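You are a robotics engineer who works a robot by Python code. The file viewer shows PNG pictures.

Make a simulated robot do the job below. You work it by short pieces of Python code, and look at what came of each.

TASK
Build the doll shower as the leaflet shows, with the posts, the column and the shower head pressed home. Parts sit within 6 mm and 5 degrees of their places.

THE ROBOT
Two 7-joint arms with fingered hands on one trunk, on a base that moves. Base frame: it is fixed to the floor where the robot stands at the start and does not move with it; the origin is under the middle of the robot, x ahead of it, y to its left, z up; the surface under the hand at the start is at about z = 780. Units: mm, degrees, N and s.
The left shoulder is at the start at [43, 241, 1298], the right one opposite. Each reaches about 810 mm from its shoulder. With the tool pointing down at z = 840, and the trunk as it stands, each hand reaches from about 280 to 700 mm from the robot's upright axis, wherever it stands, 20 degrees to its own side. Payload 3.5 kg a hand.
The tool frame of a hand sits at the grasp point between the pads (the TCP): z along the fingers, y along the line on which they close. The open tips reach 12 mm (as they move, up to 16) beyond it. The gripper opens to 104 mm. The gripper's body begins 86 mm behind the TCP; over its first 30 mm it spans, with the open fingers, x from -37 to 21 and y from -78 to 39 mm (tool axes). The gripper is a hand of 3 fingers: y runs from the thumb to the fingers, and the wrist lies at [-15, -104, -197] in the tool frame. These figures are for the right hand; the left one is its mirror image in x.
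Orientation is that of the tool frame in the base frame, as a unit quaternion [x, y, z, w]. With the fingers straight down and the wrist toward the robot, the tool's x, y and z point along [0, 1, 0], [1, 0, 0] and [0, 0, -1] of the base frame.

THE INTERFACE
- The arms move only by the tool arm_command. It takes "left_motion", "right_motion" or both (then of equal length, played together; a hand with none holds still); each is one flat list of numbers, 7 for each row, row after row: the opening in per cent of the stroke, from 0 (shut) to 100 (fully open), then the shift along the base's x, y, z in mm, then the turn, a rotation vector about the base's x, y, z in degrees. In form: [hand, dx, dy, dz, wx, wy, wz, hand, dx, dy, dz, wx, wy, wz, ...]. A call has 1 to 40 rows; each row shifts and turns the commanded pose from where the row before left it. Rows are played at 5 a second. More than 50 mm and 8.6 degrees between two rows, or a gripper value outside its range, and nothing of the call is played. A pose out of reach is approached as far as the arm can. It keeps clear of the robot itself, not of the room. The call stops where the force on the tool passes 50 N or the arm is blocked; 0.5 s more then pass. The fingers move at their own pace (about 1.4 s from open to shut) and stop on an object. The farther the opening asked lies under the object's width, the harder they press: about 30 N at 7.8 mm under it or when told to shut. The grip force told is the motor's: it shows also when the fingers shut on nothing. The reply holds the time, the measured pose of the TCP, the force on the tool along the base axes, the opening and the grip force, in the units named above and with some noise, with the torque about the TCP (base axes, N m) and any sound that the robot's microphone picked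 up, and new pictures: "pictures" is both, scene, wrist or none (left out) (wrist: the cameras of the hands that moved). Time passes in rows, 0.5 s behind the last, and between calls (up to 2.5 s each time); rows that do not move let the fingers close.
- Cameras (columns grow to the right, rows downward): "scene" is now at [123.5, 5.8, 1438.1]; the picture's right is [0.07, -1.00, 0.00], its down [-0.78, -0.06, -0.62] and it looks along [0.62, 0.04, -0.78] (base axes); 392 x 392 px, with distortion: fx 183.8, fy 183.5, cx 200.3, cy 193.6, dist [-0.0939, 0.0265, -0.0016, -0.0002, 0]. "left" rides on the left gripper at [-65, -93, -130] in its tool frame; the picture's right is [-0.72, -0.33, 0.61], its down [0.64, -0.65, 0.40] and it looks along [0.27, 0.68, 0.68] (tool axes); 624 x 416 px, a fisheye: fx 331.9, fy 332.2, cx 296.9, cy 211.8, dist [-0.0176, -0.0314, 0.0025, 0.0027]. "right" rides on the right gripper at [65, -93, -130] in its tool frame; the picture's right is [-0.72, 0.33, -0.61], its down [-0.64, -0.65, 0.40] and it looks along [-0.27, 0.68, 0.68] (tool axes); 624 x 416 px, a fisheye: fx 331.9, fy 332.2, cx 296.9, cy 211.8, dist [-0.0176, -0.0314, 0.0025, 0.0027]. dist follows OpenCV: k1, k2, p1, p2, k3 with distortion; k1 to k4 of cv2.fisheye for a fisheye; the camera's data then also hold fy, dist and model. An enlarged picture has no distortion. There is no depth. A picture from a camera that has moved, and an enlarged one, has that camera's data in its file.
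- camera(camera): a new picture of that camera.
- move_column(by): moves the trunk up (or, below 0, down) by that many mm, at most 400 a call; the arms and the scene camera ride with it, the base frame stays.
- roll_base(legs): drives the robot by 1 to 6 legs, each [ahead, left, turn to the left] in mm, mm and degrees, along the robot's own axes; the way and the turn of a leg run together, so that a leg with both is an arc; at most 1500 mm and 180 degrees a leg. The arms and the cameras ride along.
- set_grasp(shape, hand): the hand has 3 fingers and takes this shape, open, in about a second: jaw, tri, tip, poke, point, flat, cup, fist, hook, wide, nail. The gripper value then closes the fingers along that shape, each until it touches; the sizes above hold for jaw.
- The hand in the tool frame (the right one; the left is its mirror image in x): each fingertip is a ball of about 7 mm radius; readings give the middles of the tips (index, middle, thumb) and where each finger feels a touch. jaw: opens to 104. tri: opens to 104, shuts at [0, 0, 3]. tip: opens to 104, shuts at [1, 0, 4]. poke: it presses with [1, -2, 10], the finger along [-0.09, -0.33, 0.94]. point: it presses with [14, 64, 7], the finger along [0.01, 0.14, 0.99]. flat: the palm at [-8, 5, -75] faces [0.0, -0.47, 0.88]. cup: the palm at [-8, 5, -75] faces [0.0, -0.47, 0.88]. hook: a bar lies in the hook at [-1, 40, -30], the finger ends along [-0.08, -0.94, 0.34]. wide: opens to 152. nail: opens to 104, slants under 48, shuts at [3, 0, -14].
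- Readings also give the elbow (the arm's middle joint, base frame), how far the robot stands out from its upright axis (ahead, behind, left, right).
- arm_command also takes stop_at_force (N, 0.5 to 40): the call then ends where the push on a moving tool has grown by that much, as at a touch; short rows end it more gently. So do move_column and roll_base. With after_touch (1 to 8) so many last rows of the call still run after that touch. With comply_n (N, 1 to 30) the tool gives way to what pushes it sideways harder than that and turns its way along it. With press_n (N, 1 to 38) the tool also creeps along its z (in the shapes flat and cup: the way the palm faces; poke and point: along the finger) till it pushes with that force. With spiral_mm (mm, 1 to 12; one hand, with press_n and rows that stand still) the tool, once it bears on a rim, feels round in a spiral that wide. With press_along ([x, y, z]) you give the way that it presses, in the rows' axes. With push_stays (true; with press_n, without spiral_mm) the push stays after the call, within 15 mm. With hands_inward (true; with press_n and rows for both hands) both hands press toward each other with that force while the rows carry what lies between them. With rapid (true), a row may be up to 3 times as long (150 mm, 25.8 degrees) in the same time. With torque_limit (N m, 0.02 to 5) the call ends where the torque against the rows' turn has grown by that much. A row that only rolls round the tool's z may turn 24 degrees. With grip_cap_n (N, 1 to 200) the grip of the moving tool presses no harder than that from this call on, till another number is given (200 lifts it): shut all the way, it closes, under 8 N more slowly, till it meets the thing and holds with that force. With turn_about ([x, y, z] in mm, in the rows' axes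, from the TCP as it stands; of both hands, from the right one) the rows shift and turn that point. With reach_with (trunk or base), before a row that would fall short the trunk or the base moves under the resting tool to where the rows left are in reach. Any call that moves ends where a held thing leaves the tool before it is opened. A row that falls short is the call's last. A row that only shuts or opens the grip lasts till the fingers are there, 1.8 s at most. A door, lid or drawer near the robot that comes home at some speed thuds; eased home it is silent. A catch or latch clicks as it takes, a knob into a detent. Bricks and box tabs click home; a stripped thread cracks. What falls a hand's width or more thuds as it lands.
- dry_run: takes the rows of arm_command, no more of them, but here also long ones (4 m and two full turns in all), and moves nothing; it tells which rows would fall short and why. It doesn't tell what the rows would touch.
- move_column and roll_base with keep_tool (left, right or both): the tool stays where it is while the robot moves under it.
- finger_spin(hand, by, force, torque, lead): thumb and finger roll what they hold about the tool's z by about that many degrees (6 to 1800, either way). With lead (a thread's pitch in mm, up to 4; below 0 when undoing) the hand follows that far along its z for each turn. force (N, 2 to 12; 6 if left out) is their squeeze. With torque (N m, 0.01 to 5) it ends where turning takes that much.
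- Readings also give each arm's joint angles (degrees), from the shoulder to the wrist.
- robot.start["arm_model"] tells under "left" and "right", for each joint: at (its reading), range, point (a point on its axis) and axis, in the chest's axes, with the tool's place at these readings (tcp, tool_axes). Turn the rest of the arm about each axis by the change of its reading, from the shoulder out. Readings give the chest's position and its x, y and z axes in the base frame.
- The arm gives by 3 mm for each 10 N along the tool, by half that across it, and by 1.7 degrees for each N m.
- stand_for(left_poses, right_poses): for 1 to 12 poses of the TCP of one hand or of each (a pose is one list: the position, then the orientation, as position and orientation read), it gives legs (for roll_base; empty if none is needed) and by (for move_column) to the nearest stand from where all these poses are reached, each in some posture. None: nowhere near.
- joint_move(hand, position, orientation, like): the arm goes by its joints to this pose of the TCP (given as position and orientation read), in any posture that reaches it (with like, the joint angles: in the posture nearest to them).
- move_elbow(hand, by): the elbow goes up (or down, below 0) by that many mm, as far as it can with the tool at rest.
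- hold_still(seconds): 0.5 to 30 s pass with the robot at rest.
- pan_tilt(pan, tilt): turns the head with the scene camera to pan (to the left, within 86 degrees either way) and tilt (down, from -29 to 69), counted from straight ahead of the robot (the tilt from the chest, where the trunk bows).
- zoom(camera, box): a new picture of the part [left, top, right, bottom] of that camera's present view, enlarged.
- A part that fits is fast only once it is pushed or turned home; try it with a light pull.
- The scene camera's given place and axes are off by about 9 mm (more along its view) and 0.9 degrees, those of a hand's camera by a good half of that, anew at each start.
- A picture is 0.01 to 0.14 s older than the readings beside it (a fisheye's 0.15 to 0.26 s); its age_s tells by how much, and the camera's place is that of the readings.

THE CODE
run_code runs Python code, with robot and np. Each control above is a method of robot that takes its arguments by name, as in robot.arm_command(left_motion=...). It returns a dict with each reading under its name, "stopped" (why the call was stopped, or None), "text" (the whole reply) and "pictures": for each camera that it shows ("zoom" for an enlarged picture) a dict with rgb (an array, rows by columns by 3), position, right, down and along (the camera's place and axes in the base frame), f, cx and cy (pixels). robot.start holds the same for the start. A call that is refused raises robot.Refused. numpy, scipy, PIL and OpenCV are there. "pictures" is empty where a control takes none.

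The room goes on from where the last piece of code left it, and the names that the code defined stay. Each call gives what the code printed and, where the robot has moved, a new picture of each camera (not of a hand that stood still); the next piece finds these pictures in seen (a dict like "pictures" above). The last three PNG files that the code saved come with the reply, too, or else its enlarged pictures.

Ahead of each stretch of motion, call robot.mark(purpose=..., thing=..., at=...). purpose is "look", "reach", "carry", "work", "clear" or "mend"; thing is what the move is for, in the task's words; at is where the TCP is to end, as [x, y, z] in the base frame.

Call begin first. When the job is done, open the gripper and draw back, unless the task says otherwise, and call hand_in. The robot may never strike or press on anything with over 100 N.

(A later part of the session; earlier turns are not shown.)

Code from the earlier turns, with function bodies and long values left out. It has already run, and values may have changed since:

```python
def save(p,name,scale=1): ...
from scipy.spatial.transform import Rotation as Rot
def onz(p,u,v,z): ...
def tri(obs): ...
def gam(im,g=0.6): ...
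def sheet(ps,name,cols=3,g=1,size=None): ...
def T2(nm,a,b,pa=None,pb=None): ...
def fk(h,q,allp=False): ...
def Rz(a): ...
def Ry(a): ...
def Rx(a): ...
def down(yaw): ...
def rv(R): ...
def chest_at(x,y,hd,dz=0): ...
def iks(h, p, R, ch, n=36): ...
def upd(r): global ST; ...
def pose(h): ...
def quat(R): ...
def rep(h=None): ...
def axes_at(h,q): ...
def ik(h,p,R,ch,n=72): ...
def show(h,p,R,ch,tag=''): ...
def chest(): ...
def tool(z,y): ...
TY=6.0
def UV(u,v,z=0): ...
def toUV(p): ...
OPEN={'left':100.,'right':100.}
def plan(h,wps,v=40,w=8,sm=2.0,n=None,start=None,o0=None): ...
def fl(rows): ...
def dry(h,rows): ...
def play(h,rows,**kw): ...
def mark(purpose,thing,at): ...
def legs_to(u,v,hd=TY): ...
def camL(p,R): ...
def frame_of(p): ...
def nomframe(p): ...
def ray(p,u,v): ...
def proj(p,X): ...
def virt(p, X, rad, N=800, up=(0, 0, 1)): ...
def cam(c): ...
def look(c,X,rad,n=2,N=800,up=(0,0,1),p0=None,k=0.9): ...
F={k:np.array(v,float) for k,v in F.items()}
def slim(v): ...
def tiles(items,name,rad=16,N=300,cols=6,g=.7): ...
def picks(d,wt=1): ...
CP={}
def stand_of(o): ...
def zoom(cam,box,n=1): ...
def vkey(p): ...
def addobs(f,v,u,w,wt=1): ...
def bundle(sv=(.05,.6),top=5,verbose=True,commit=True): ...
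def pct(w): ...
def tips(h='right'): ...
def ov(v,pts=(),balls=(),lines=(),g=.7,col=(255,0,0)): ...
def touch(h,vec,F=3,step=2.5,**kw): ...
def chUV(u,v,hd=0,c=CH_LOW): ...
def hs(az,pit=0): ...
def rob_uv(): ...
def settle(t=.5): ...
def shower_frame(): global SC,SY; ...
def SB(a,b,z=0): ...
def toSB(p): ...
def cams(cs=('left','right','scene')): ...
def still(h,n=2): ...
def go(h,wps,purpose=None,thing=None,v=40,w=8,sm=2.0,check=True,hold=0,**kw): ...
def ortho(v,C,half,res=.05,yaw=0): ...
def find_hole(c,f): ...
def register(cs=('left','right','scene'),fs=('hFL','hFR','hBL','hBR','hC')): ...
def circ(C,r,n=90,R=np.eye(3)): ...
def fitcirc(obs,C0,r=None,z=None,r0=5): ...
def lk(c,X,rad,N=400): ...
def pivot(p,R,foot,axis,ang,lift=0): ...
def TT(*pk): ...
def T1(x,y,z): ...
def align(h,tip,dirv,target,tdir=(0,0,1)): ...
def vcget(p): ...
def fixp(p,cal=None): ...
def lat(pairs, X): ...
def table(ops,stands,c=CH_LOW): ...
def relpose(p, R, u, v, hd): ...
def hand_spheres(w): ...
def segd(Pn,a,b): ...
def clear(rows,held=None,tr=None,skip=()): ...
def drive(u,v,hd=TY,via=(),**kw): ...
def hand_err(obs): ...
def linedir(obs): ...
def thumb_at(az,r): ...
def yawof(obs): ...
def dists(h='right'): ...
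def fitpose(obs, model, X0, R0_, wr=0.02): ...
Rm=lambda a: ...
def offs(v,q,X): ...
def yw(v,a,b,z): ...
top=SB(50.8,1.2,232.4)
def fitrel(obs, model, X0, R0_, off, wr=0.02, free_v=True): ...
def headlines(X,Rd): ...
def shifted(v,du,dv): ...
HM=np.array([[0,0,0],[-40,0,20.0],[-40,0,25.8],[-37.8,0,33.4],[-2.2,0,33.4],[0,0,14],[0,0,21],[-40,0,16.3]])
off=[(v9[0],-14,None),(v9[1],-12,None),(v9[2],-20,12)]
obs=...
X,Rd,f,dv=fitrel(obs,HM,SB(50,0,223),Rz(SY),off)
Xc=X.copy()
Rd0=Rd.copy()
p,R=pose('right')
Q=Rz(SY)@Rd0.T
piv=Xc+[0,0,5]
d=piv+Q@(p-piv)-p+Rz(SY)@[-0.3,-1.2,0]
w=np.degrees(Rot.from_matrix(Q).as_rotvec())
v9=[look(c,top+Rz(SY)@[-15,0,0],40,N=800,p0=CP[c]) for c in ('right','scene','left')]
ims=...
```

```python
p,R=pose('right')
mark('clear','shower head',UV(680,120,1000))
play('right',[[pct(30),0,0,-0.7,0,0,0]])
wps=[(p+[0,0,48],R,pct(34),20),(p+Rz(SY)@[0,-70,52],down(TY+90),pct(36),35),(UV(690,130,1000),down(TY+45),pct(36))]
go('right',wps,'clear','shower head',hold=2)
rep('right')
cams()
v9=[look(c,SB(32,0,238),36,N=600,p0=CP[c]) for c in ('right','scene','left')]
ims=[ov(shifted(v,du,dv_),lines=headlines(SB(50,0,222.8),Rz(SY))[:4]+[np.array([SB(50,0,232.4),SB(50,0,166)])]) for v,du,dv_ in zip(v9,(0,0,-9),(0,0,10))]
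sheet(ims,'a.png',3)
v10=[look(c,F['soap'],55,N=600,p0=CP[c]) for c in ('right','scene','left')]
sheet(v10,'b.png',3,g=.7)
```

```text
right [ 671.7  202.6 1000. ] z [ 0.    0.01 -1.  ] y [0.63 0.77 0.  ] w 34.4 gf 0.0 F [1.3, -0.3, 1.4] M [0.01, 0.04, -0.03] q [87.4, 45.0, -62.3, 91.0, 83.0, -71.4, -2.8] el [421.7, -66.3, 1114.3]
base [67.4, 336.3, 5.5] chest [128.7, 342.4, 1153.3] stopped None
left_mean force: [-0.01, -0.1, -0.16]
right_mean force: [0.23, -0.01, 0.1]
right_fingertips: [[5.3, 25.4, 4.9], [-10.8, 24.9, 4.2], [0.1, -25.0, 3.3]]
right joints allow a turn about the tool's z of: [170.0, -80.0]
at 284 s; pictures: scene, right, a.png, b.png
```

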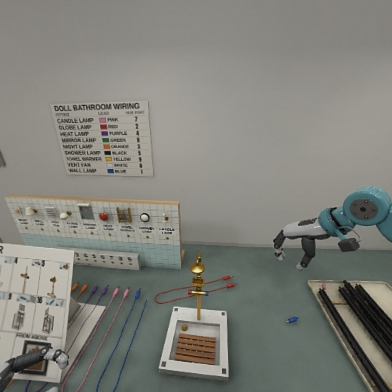

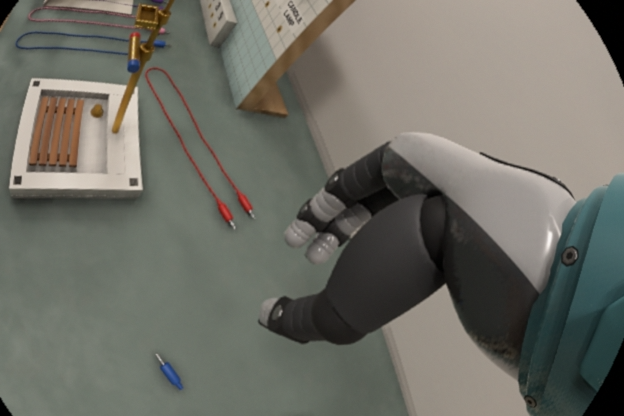

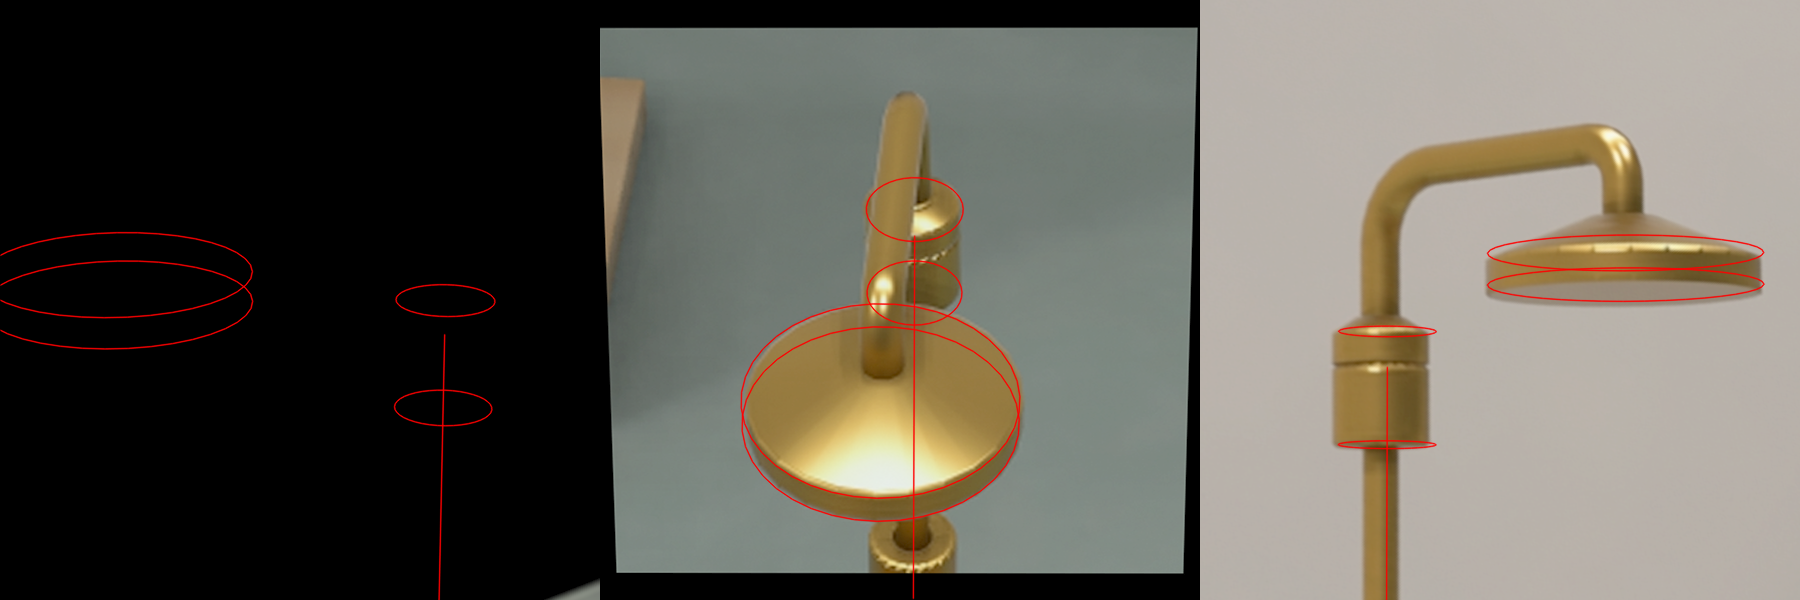

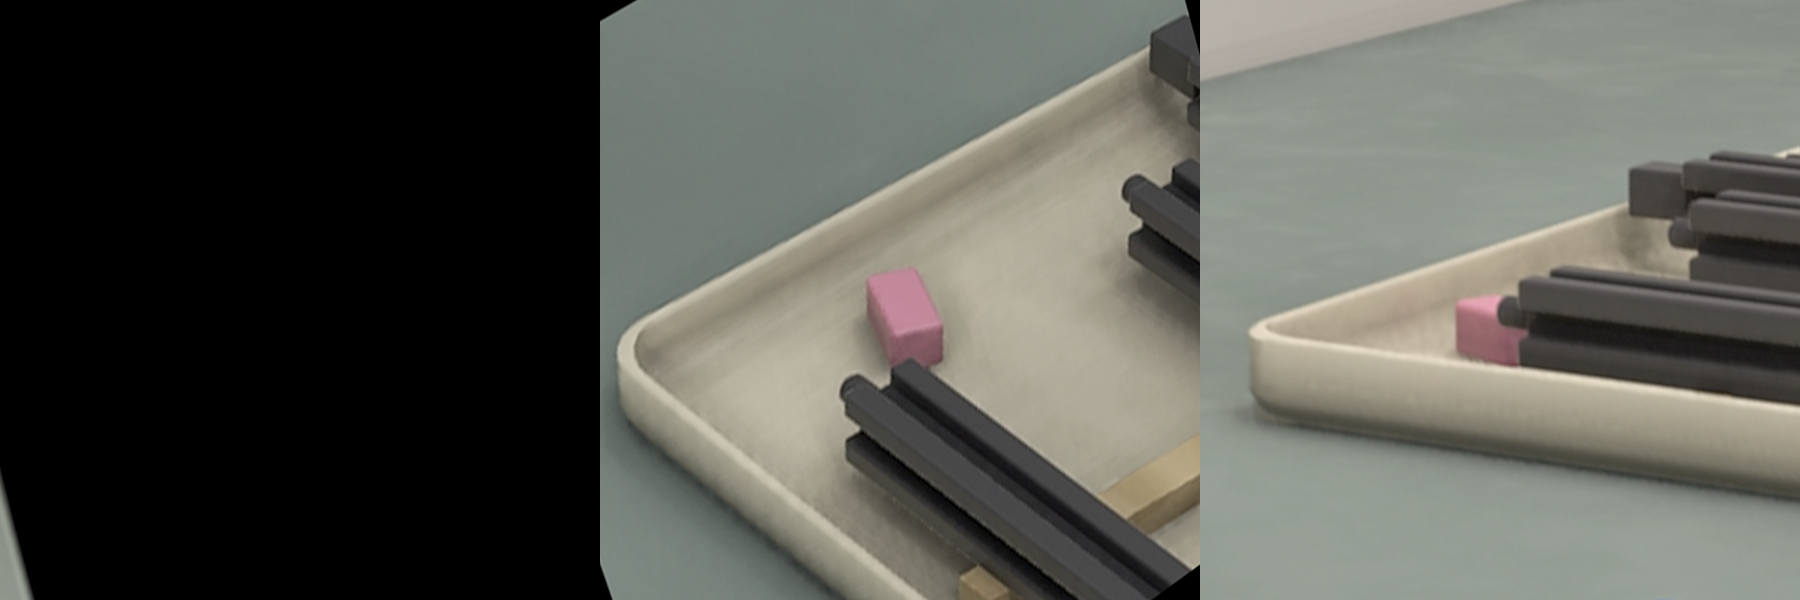

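```python
v=look('scene',F['soap'],20,N=800,p0=CP['scene'],n=3);vsoap=v
S4=np.array([onz(v10[1],*q,792) for q in [(267,277),(316,267),(343,322),(292,335)]])
print([toUV(s) for s in S4],toUV(S4.mean(0)))
for i in range(4):
    d=toUV(S4[(i+1)%4])-toUV(S4[i]);print(np.linalg.norm(d),np.degrees(np.arctan2(d[1],d[0])))
print('rim far',[toUV(onz(v10[1],*q,800)) for q in [(50,325),(550,55)]],'left',[toUV(onz(v10[1],*q,800)) for q in [(40,360),(320,595)]])
print('post1 end',[toUV(onz(v10[1],*q,806.8)) for q in [(246,397),(305,362)]],toUV(onz(v10[1],250,388,799)))
print('post2 end',[toUV(onz(v10[1],*q,806.8)) for q in [(530,197),(587,160)]])
sheet([ov(v,pts=S4)],'a.png',1)
```

```text
[array([807.31, -78.03, 792.  ]), array([803.64, -86.79, 792.  ]), array([788.54, -80.33, 792.  ]), array([791.8 , -70.89, 792.  ])] [797.82 -79.01 792.  ]
9.496564613515059 -112.78597257261049
16.42144186137266 156.82844498174785
9.984592334020233 70.92806555173382
17.07760955027641 -24.72409671535017
rim far [array([814.99, -33.58, 800.  ]), array([ 815.57, -156.45,  800.  ])] left [array([808.59, -26.3 , 800.  ]), array([730.53, -24.95, 800.  ])]
post1 end [array([771.22, -42.88, 806.8 ]), array([771.62, -56.74, 806.8 ])] [779.43 -50.61 799.  ]
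post2 end [array([ 779.93, -118.08,  806.8 ]), array([ 781.11, -133.5 ,  806.8 ])]
at 284 s; pictures: a.png
```

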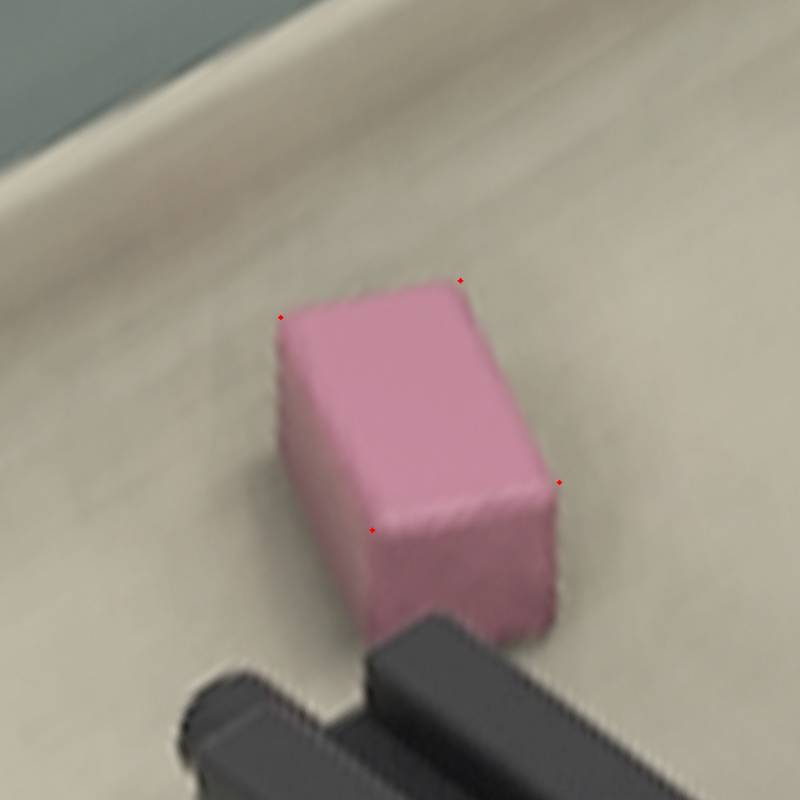

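```python
ops={'pick':(np.array([797,-78,779.]),hs(168,105)),'pick20':(np.array([797,-78,779.]),hs(168,112)),'set':(np.array([640,190,776.]),Rz(-75)@hs(168,105)),'regrip':(np.array([648,190,778.]),hs(183,138)),'dish':(np.array([641,369,978.]),hs(179,152)),'dish-60':(np.array([581,369,990.]),hs(179,152))}
table(ops,[(100,330,0),(160,230,0),(150,200,0),(165,260,0),(140,170,0)])
```

```text
(100, 330, 0)   (160, 230, 0)   (150, 200, 0)   (165, 260, 0)   (140, 170, 0)  
pick               none      550/48/ -54/ -91 552/47/ -51/ -89 556/45/ -58/ -95 554/45/ -49/ -87 
pick20             none      530/58/ -48/ -88 531/58/ -45/ -85 536/56/ -52/ -93 534/57/ -43/ -82 
set          414/38/ -77/  82 412/29/ -84/ 101 436/28/ -87/  95 392/30/ -85/  99 461/24/ -90/  86 
regrip       404/40/ -13/   9 366/30/ -35/  25 382/35/ -36/  22 357/28/ -33/  28 400/39/ -37/  12 
dish         345/25/ -51/  41 366/27/ -73/   5 395/22/ -71/   3 340/24/ -65/  45 425/17/ -68/   4 
dish-60      294/13/ -60/  62 329/21/ -82/  25 360/19/ -83/   5 302/15/ -74/  55 391/14/ -80/   6 
at 284 s; pictures: none, as the robot has not moved
```

```python
mark('reach','soap',UV(742,25,1000))
drive(152,222)
upd(robot.set_grasp(shape='nail',hand='right'));OPEN['right']=100
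SP=S4.mean(0);Rs=hs(TY+165,108)
NP=np.array([2.3,-1.0,-10.0])
Gs=np.r_[SP[:2],787.0]+Rz(TY)@[-1.5,0.6,0]-Rs@NP
go('right',[(Gs+Rz(TY)@[-15,15,95],Rs,pct(30),35),(Gs+[0,0,45],Rs,pct(21),20),(Gs+[0,0,30],Rs,pct(21),10)],'reach','soap',hold=3)
rep('right')
cams()
v11=[look(c,SP+[0,0,12],48,N=600,p0=CP[c]) for c in ('right','scene','left')]
sheet([ov(v,pts=S4,balls=[(t,7) for t in tips()[[0,2]]]) for v in v11],'a.png',3)
```

```text
drive -> [151.86 222.24] 6.1 None
right [804.5   4.9 807.1] z [ 0.31 -0.05 -0.95] y [0.16 0.99 0.  ] w 22.2 gf 0.0 F [-0.8, 0.3, 0.4] M [0.0, 0.01, 0.02] q [69.0, 40.6, -59.7, 57.3, 96.8, -56.0, -80.2] el [473.4, -148.0, 1037.6]
base [127.7, 237.0, 6.1] chest [190.5, 241.7, 1153.6] stopped None
left_mean force: [-0.17, -0.16, 0.0]
right_mean force: [-0.14, 0.23, -0.3]
right_fingertips: [[2.5, 17.7, -14.0], [-9.6, -4.2, -47.4], [2.1, -19.2, -14.9]]
right joints allow a turn about the tool's z of: [30.0, -30.0]
at 289 s; pictures: scene, right, left, a.png
```

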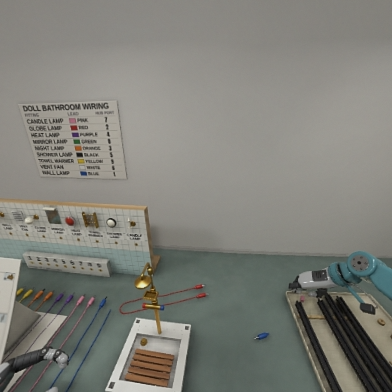

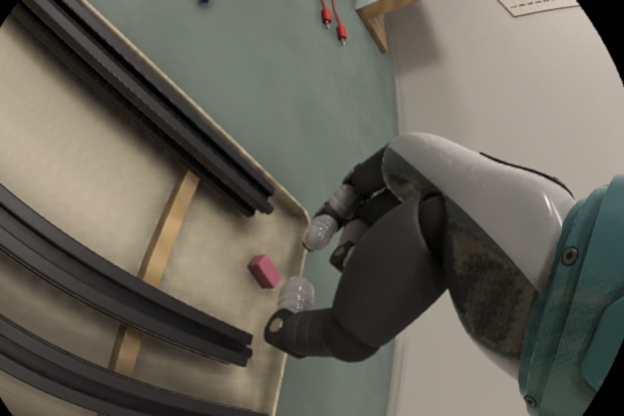

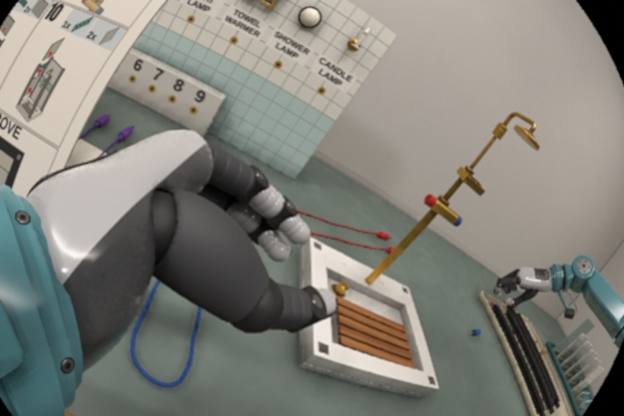

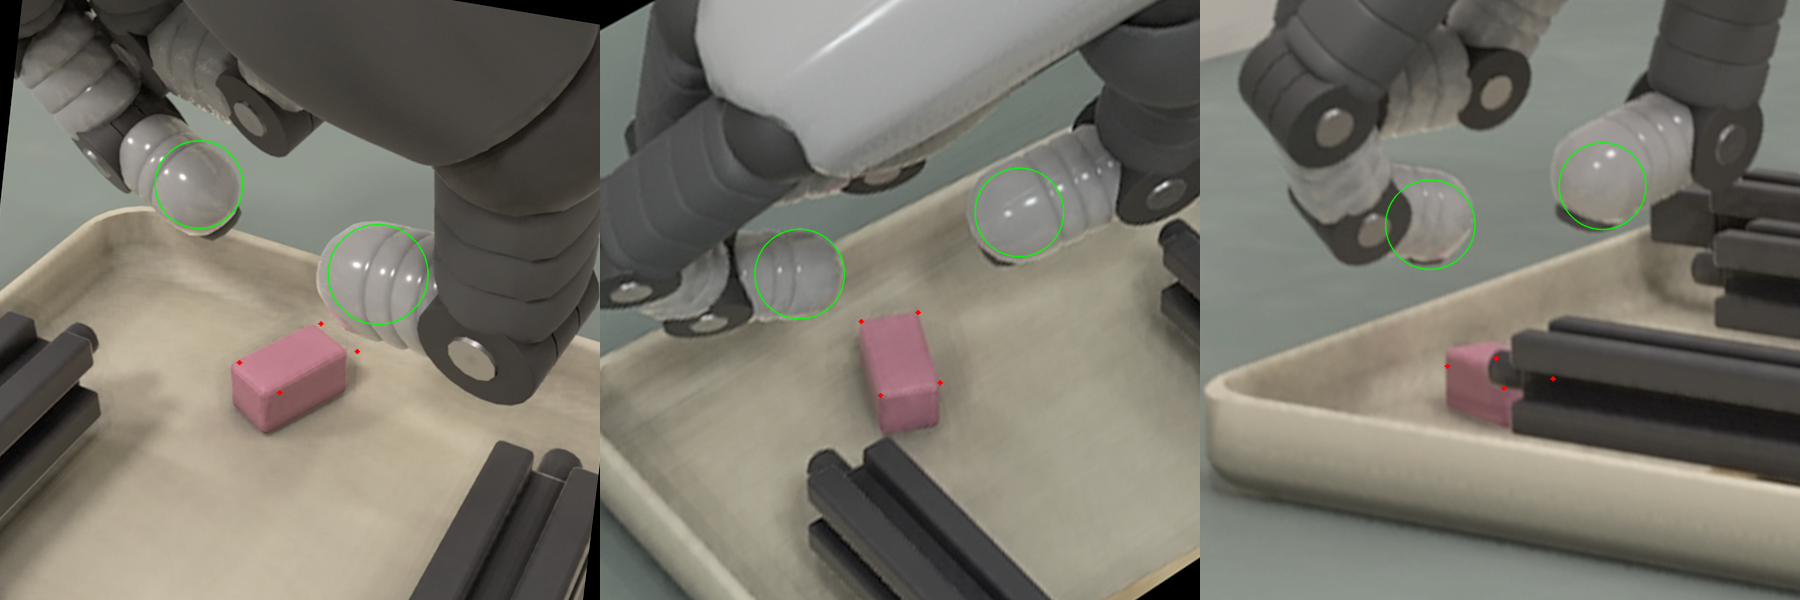

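```python
p,R=pose('right')
for nm,o in {'thumb cap':[(v11[0],472,358),(v11[1],568,195)],'index cap':[(v11[0],92,158),(v11[1],112,322)],'pin2':[(v11[0],560,463),(v11[1],572,232)],'pin1':[(v11[0],82,335),(v11[1],222,462)],'p2 corner':[(v11[0],500,441),(v11[1],567,243)],'p1 corner':[(v11[0],66,346),(v11[1],288,438)],'soap nl':[(v11[0],232,365),(v11[1],280,394)],'soap nr':[(v11[0],266,395),(v11[1],338,383)],'soap fr':[(v11[0],346,350),(v11[1],318,314)],'soap fl':[(v11[0],313,323),(v11[1],260,322)]}.items():
    X,e=tri(o);F['tmp'+nm]=X;print(nm,toUV(X),np.round(e,1),'tool',R.T@(X-p))
print([toUV(t) for t in tips()],toUV(Gs),toUV(p))
print('rim',[toUV(onz(v11[0],*q,800)) for q in [(165,212),(310,275),(590,402)]])
```

```text
thumb cap [ 775.68 -115.28  823.63] [0.4 0.4] tool [  8.83 -41.28 -20.32]
index cap [795.79 -42.22 821.26] [0.4 0.4] tool [  9.16  34.49 -17.86]
pin2 [ 787.18 -126.26  800.31] [0.5 0.5] tool [  2.81 -48.92   6.18]
pin1 [778.19 -50.38 800.12] [0.4 0.4] tool [29.86 22.03 -2.41]
p2 corner [ 779.93 -119.23  807.54] [0.4 0.4] tool [  8.95 -44.    -3.43]
p1 corner [768.52 -56.62 808.66] [1.4 1.4] tool [ 34.55  13.5  -12.93]
soap nl [790.83 -70.42 792.58] [0.5 0.5] tool [15.66  5.95 10.16]
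soap nr [786.97 -79.14 792.97] [0.7 0.7] tool [16.93 -3.48  9.33]
soap fr [801.92 -85.7  793.29] [0.2 0.2] tool [ 1.49 -5.92 14.03]
soap fl [806.27 -77.23 792.77] [0.2 0.2] tool [-0.25  3.38 15.16]
[array([798.7 , -60.39, 819.64]), array([794.09, -81.86, 855.13]), array([789.22, -96.05, 820.59])] [801.68 -78.81 778.2 ] [800.61 -79.22 807.1 ]
rim [array([813.89, -42.1 , 800.  ]), array([809.27, -74.87, 800.  ]), array([ 800.94, -126.23,  800.  ])]
at 289 s; pictures: none, as the robot has not moved
```

```python
SP=np.mean([F['tmpsoap '+k] for k in ('nl','nr','fr','fl')],0);print(toUV(SP))
Rs=hs(TY+176,103)
Gs=np.r_[SP[:2],787.0]+Rz(TY)@[0.8,1.0,0]-Rs@NP
go('right',[(Gs+[0,0,20],Rs,pct(17.5),8),(Gs+[0,0,14],Rs,pct(17.5),6)],'reach','soap',hold=3,sm=1.5)
rep('right')
cams()
v11=[look(c,SP+Rz(TY)@[-3,-12,8],44,N=800,p0=CP[c]) for c in ('right','scene')]
sheet([ov(v,pts=[F['tmpsoap '+k] for k in ('nl','nr','fr','fl')],balls=[(t,7) for t in tips()[[0,2]]]) for v in v11],'a.png',2)
```

```text
[796.5  -78.12 792.9 ]
right [805.1   7.9 792.9] z [ 0.22  0.01 -0.97] y [-0.04  1.    0.  ] w 17.0 gf 0.1 F [0.4, -0.3, 0.0] M [-0.02, 0.02, 0.04] q [76.0, 26.9, -58.1, 26.5, 102.0, -71.7, -104.4] el [510.0, -80.3, 1048.8]
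base [127.7, 237.0, 6.1] chest [190.5, 241.6, 1153.6] stopped None
left_mean force: [0.28, -0.1, -0.41]
right_mean force: [0.26, -0.06, 0.2]
right_fingertips: [[2.8, 16.0, -13.3], [-9.6, -4.2, -47.4], [2.9, -16.9, -15.0]]
right joints allow a turn about the tool's z of: [50.0, 0.0]
at 290 s; pictures: scene, right, a.png
```

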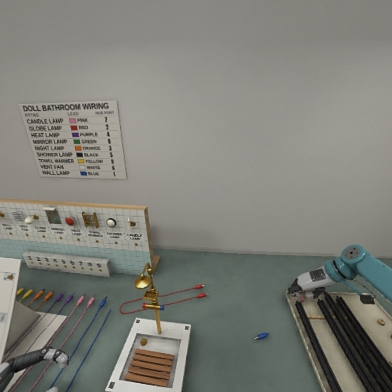

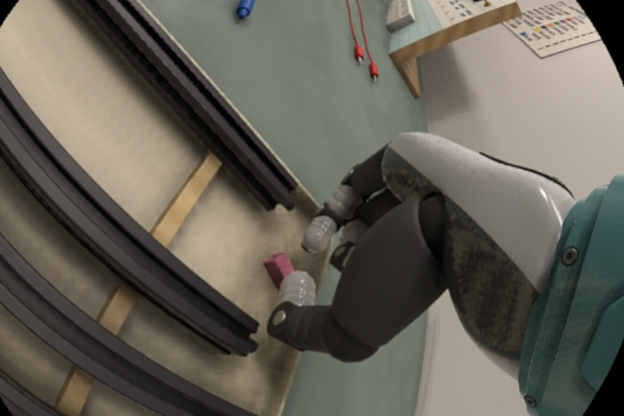

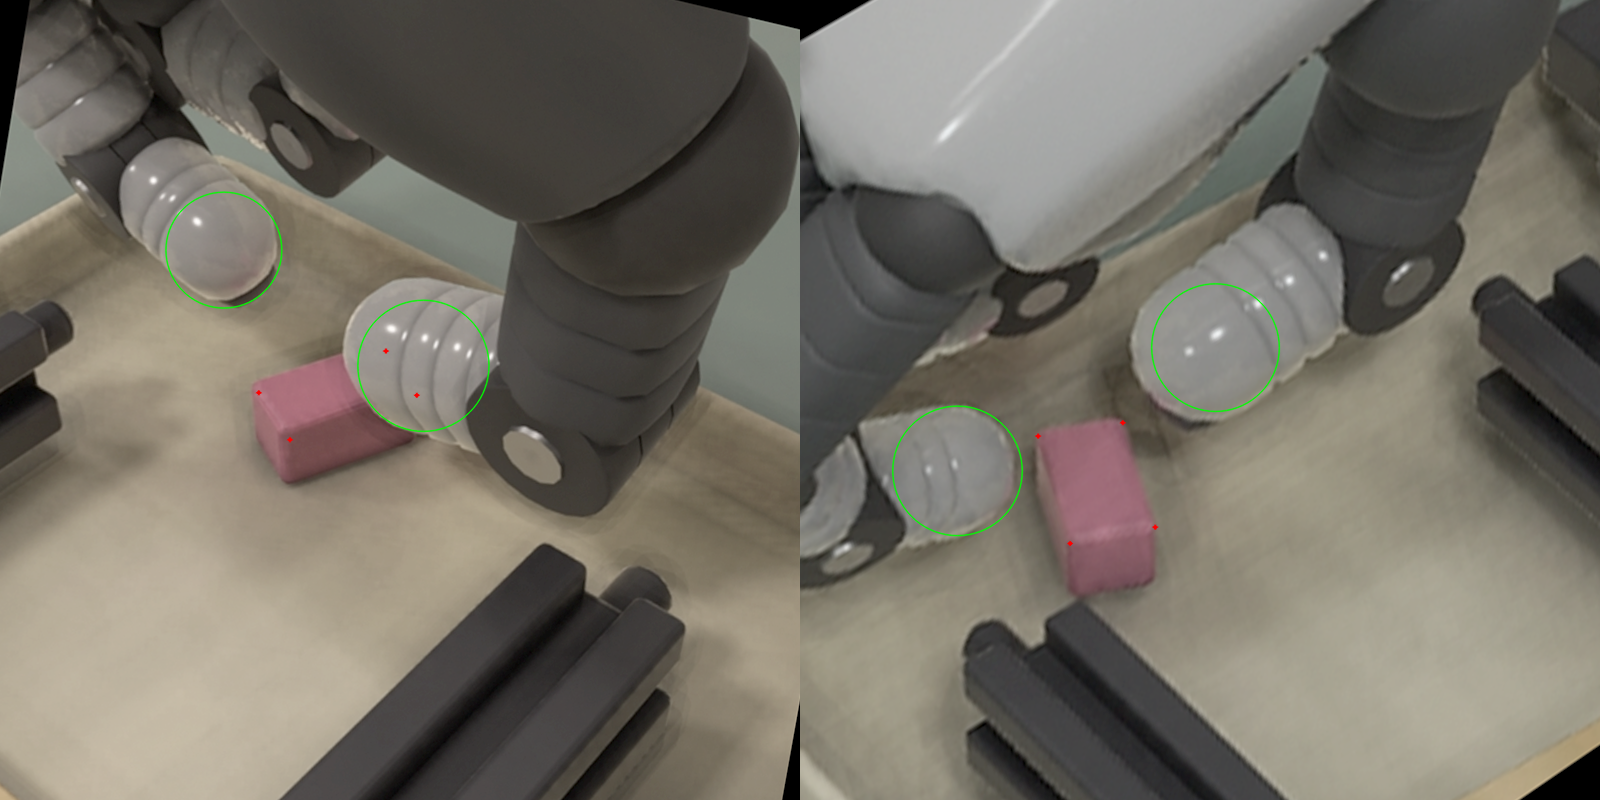

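```python
p,R=pose('right')
for nm,o in {'thumb cap':[(v11[0],532,456),(v11[1],610,282)],'p2 corner':[(v11[0],545,544),(v11[1],678,318)],'soap nl':[(v11[0],252,386),(v11[1],268,543)],'soap nr':[(v11[0],286,436),(v11[1],353,527)]}.items():
    X,e=tri(o);print(nm,toUV(X),np.round(e,1),'tool',R.T@(X-p))
print([toUV(t) for t in tips()])
d=Gs-p+Rz(TY)@[-0.8,0,0];mark('reach','soap',p+d)
r=play('right',[[pct(17.5),d[0]/2,d[1]/2,-2.5,0,0,0]]*2+[[pct(17.5),0,0,-2,0,0,0]]*6,stop_at_force=2.5)
rep('right')
cams(('right','scene'))
v11=[look(c,SP+Rz(TY)@[-3,-12,2],44,N=800,p0=CP[c]) for c in ('right','scene')]
sheet([ov(v,pts=[F['tmpsoap '+k] for k in ('nl','nr','fr','fl')]) for v in v11],'a.png',2)
```

```text
thumb cap [ 785.54 -112.87  812.11] [0.2 0.2] tool [  8.84 -37.52 -21.82]
p2 corner [ 780.37 -118.3   807.76] [0.4 0.4] tool [ 14.49 -43.28 -18.66]
soap nl [790.38 -69.82 793.42] [0.1 0.1] tool [11.13  5.72 -3.09]
soap nr [786.79 -78.75 793.33] [0. 0.] tool [14.06 -3.42 -3.69]
[array([796.87, -59.98, 805.26]), array([799.94, -80.48, 841.24]), array([794.21, -92.77, 806.84])]
STOPPED: stopped in row 8 (right hand): the force on the tool changed by as much as was asked; the commanded pose now lies on the row's line, as far along as the tool got
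right [804.4   8.2 779.8] z [ 0.22  0.01 -0.97] y [-0.04  1.    0.  ] w 17.8 gf 0.0 F [-0.4, -0.7, 0.4] M [0.03, 0.01, 0.0] q [76.5, 23.6, -57.3, 18.9, 102.0, -71.8, -109.2] el [511.0, -63.2, 1050.9]
base [127.7, 237.0, 6.1] chest [190.5, 241.7, 1153.6] stopped stopped in row 8 (right hand): the force on the tool changed by as much as was asked; the commanded pose now lies on the row's line, as far along as the tool got
right_fingertips: [[3.1, 15.5, -14.2], [-9.6, -4.2, -47.4], [2.9, -16.9, -15.0]]
right_touch: [[6.3, 12.5, -7.2], -, -]
right joints allow a turn about the tool's z of: [50.0, 0.0]
stopped in row 8 (right hand): the force on the tool changed by as much as was asked; the commanded pose now lies on the row's line, as far along as the tool got
at 293 s; pictures: scene, right, a.png
```

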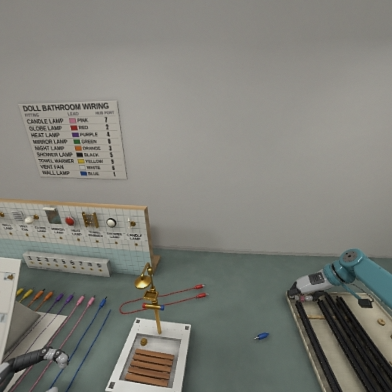

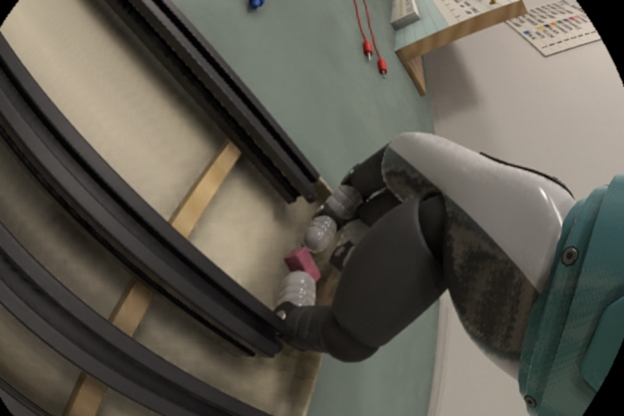

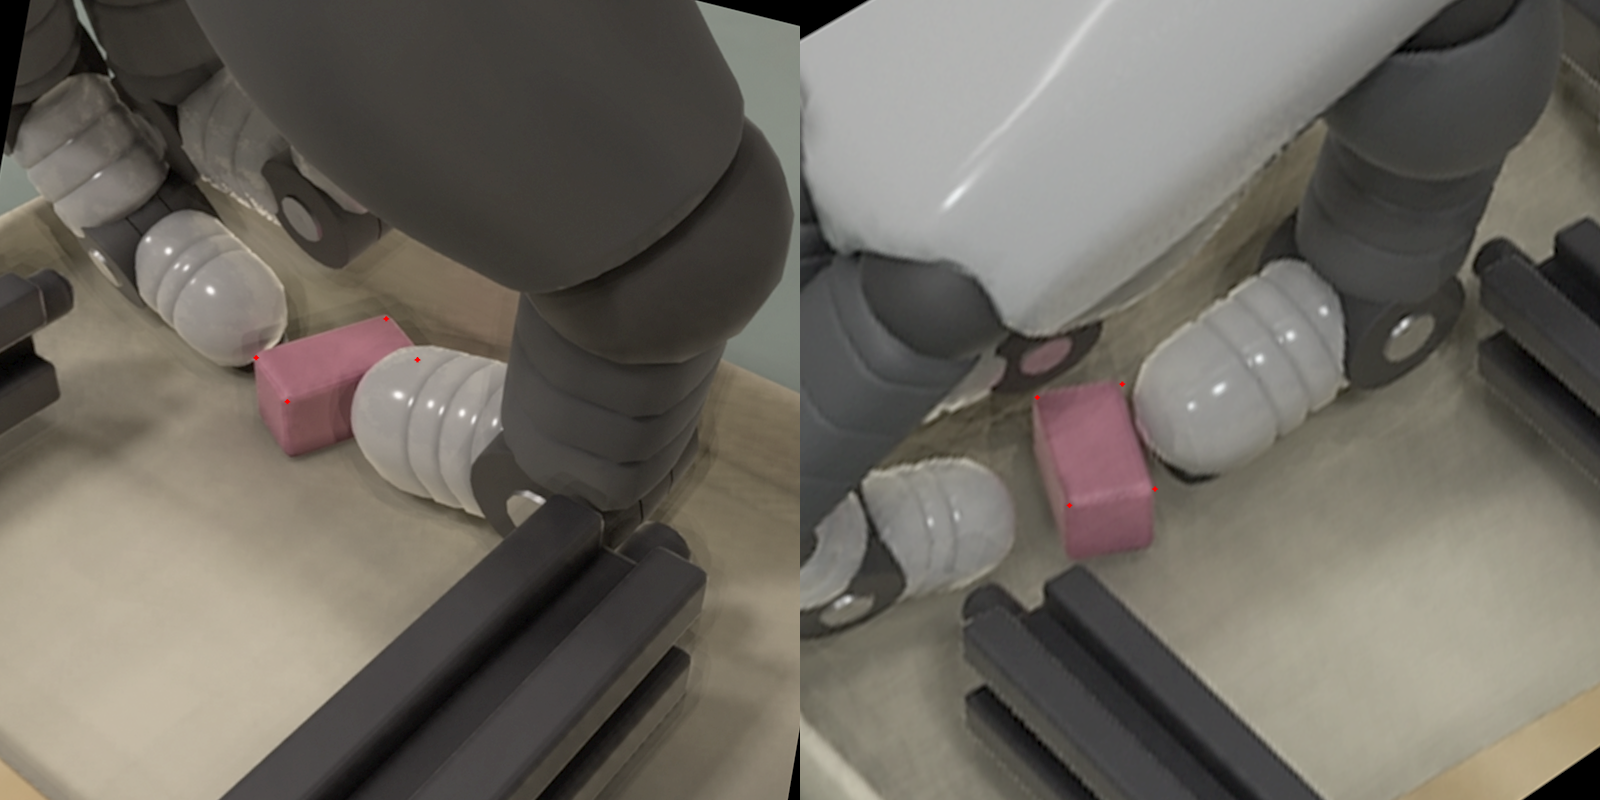

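```python
mark('reach','soap',pose('right')[0])
r=play('right',[[0,0,0,0,0,0,0]]*2,press_n=2,press_along=[0,0,-1],grip_cap_n=5)
rep('right')
p,R=pose('right');mark('carry','soap',p+[0,0,40])
play('right',[[0,0,0,4,0,0,0]]+[[0,0,0,8,0,0,0]]*2+[[0,-2,0,10,0,0,0]]*2+[[0]*7]*2)
rep('right')
cams(('right','scene'))
p,R=pose('right')
v11=[look(c,p+R@NP,26,N=800,p0=CP[c]) for c in ('right','scene')]
sheet(v11,'a.png',2,g=.7)
```

```text
right [804.5   7.5 778.7] z [ 0.22  0.01 -0.97] y [-0.04  1.    0.  ] w 7.4 gf 4.8 F [-0.3, 0.7, 1.1] M [0.05, 0.01, -0.02] q [76.9, 22.9, -57.1, 17.1, 102.1, -72.0, -110.3] el [512.3, -59.2, 1051.4]
base [127.7, 237.0, 6.1] chest [190.3, 241.7, 1153.7] stopped None
left_mean force: [0.17, 0.14, 0.13]
right_mean force: [-0.08, 0.15, 2.21]
right_fingertips: [[3.4, 8.9, -14.5], [-9.6, -3.2, -55.6], [2.8, -11.8, -15.2]]
right_touch: [[3.9, 6.9, -10.5], -, [2.0, -6.1, -14.6]]
right joints allow a turn about the tool's z of: [50.0, 0.0]
right [801.5   8.5 816.2] z [ 0.22  0.01 -0.97] y [-0.04  1.   -0.  ] w 6.1 gf 2.9 F [-0.2, 0.2, -0.1] M [-0.04, 0.0, 0.02] q [75.1, 32.0, -57.2, 38.2, 100.2, -72.3, -96.7] el [497.9, -108.3, 1053.3]
base [127.7, 237.0, 6.1] chest [190.6, 241.7, 1153.6] stopped None
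left_mean force: [-0.34, 0.08, 0.11]
right_mean force: [-0.27, -0.07, 0.01]
right_fingertips: [[3.1, 9.3, -12.5], [-9.9, -4.0, -54.4], [2.3, -12.1, -15.0]]
right_touch: [[3.8, 4.0, -14.5], -, [1.7, -5.6, -15.0]]
right joints allow a turn about the tool's z of: [210.0, -10.0]
at 296 s; pictures: scene, right, a.png
```

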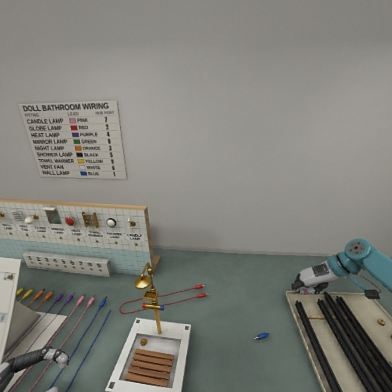

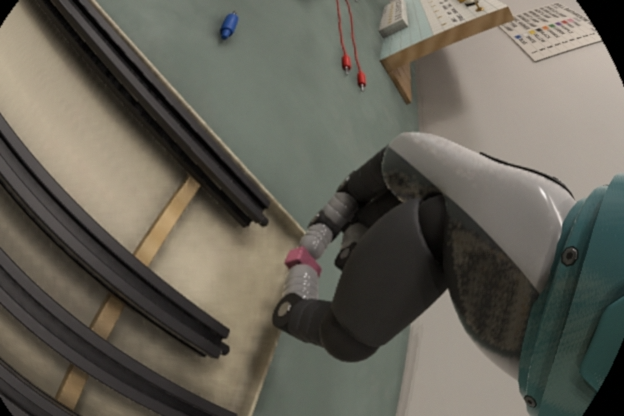

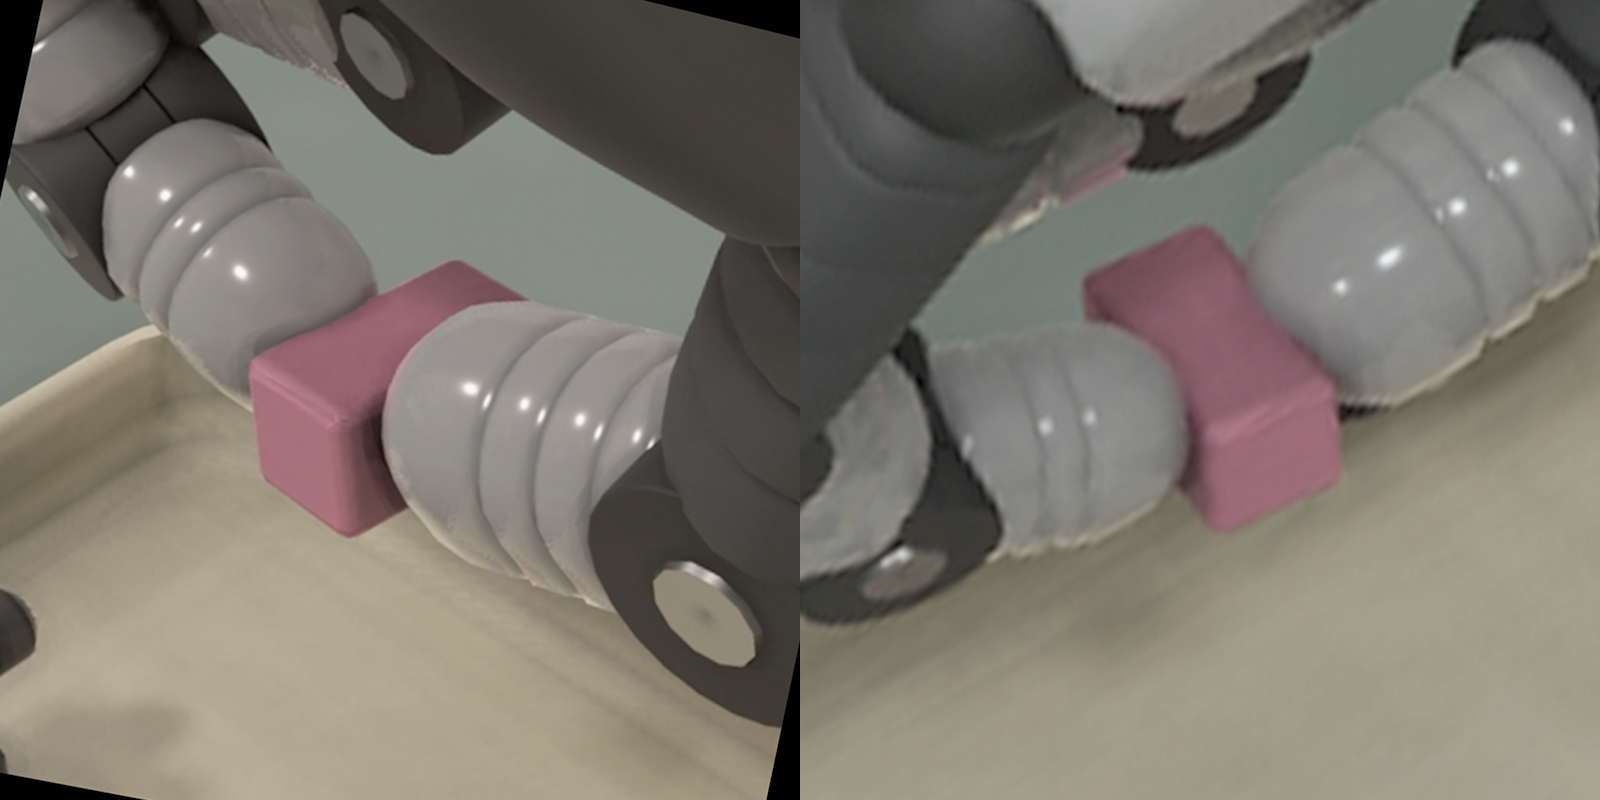

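```python
SM=np.array([[-8.2,4.7,4.6],[-8.2,-4.7,4.6],[8.2,4.7,4.6],[-8.2,-4.7,-4.6],[8.2,-4.7,4.6]])
p,R=pose('right')
obs=[(v11[0],252,360,0),(v11[0],345,425,1),(v11[0],456,260,2),(v11[0],348,537,3),(v11[1],408,440,0),(v11[1],533,388,1),(v11[1],285,275,2),(v11[1],541,480,3),(v11[1],408,222,4)]
X,Rd,f=fitpose(obs,SM,p+R@NP,Rz(TY-15));print(R.T@(X-p),Rot.from_matrix(Rz(-TY)@Rd).as_euler('xyz',degrees=True),np.round(f))
sT=R.T@(X-p);RsT=R.T@Rd
sc=CP['scene'];print([toUV(onz(sc,*q,785)) for q in [(255,338),(269,334),(205,286),(205,296)]])
yw_=Rot.from_matrix(Rz(-TY)@Rd).as_euler('xyz',degrees=True)[2]
Rset=Rz(-86-yw_)@R
Pset=UV(650,205,784.8)-Rset@sT;print(toUV(Pset))
wps=[(p+Rz(TY)@[-15,10,35],R,0,25),(UV(690,150,860),Rz(-55)@R),(Pset+[0,0,35],Rset,0,25),(Pset+[0,0,7],Rset,0,12)]
rows=plan('right',wps);print(len(rows),dists(),robot.dry_run(right_motion=fl(rows))['text'])
```

```text
[  2.24  -1.93 -11.32] [-4.   -1.89 -7.67] [ 2. -4.  0. -4. -3. -6.  9.  0. -3.  2.  1. -1.  3.  6. -1.  3.  7.  6. -0. -0.  0.]
[array([664.04, 104.59, 785.  ]), array([677.25,  62.69, 785.  ]), array([833.15, 254.96, 785.  ]), array([791.  , 252.33, 785.  ])]
[652.54 200.6  774.27]
17 [563. 552. 530. 501. 470. 443. 421. 404. 393. 390. 393. 400. 409. 418. 423. 426. 427.] every row is in reach
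right fingertips at the last pose, as now bent (base frame): [[636.0, 275.0, 794.0], [624.0, 269.0, 837.0], [615.0, 269.0, 796.0]]
at 296 s; pictures: scene
```

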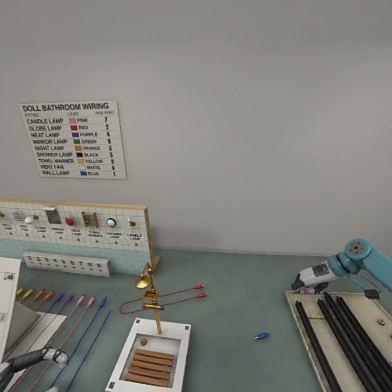

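```python
go('right',wps,'carry','soap',hold=1)
r=touch('right',[0,0,-9],F=1.5,step=1.5)
rep('right')
mark('clear','soap',pose('right')[0]+[0,0,30])
play('right',[[pct(27),0,0,0.3,0,0,0]])
p,R=pose('right')
Rg2=hs(TY+184,136)
Gr=UV(650,205,787.5)-Rg2@np.array([2.3,-1,-12])
wps=[(p+[0,0,25],R,pct(28),14),(Gr+[-6,0,42],Rz(-35)@hs(TY+184,120),pct(28)),(Gr+[0,0,24],Rg2,pct(27),15)]
go('right',wps,'reach','soap',hold=3)
rep('right')
cams()
v12=[look(c,UV(650,205,795),36,N=600,p0=CP[c]) for c in ('right','scene','left')]
sheet([ov(v,pts=[UV(650,205,789.2)],balls=[(t,7) for t in tips()[[0,2]]]) for v in v12],'a.png',3)
```

```text
STOPPED: stopped in row 6 (right hand): the force on the tool changed by as much as was asked; the commanded pose now lies on the row's line, as far along as the tool got
right [627.9 268.1 776.2] z [ 0.05 -0.21 -0.98] y [0.97 0.24 0.  ] w 6.5 gf 4.1 F [-0.3, -0.1, 1.8] M [0.01, -0.03, 0.01] q [58.3, 11.4, -76.5, 96.6, 10.8, -93.0, 62.1] el [466.4, -5.4, 953.6]
base [127.7, 237.0, 6.1] chest [190.4, 241.6, 1153.7] stopped stopped in row 6 (right hand): the force on the tool changed by as much as was asked; the commanded pose now lies on the row's line, as far along as the tool got
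right_fingertips: [[4.2, 9.4, -13.8], [-9.0, -3.3, -55.0], [2.3, -12.1, -15.0]]
right_touch: [[3.0, 4.2, -13.8], -, [2.0, -6.3, -15.2]]
right joints allow a turn about the tool's z of: [60.0, -140.0]
stopped in row 6 (right hand): the force on the tool changed by as much as was asked; the commanded pose now lies on the row's line, as far along as the tool got
right [635.6 275.3 803.9] z [ 0.71  0.12 -0.69] y [-0.17  0.99 -0.  ] w 26.6 gf 0.1 F [0.2, -0.9, -0.8] M [-0.01, -0.02, 0.02] q [73.7, 34.1, -98.7, 110.4, 11.5, -35.3, 2.2] el [488.5, -116.2, 1030.4]
base [127.7, 237.0, 6.1] chest [190.4, 241.7, 1154.1] stopped None
left_mean force: [0.36, -0.12, 0.14]
right_mean force: [0.69, 0.06, 0.12]
right_fingertips: [[2.2, 21.1, -13.6], [-9.3, -3.9, -47.1], [2.0, -21.8, -14.7]]
right joints allow a turn about the tool's z of: [110.0, -220.0]
at 307 s; pictures: scene, right, a.png
```

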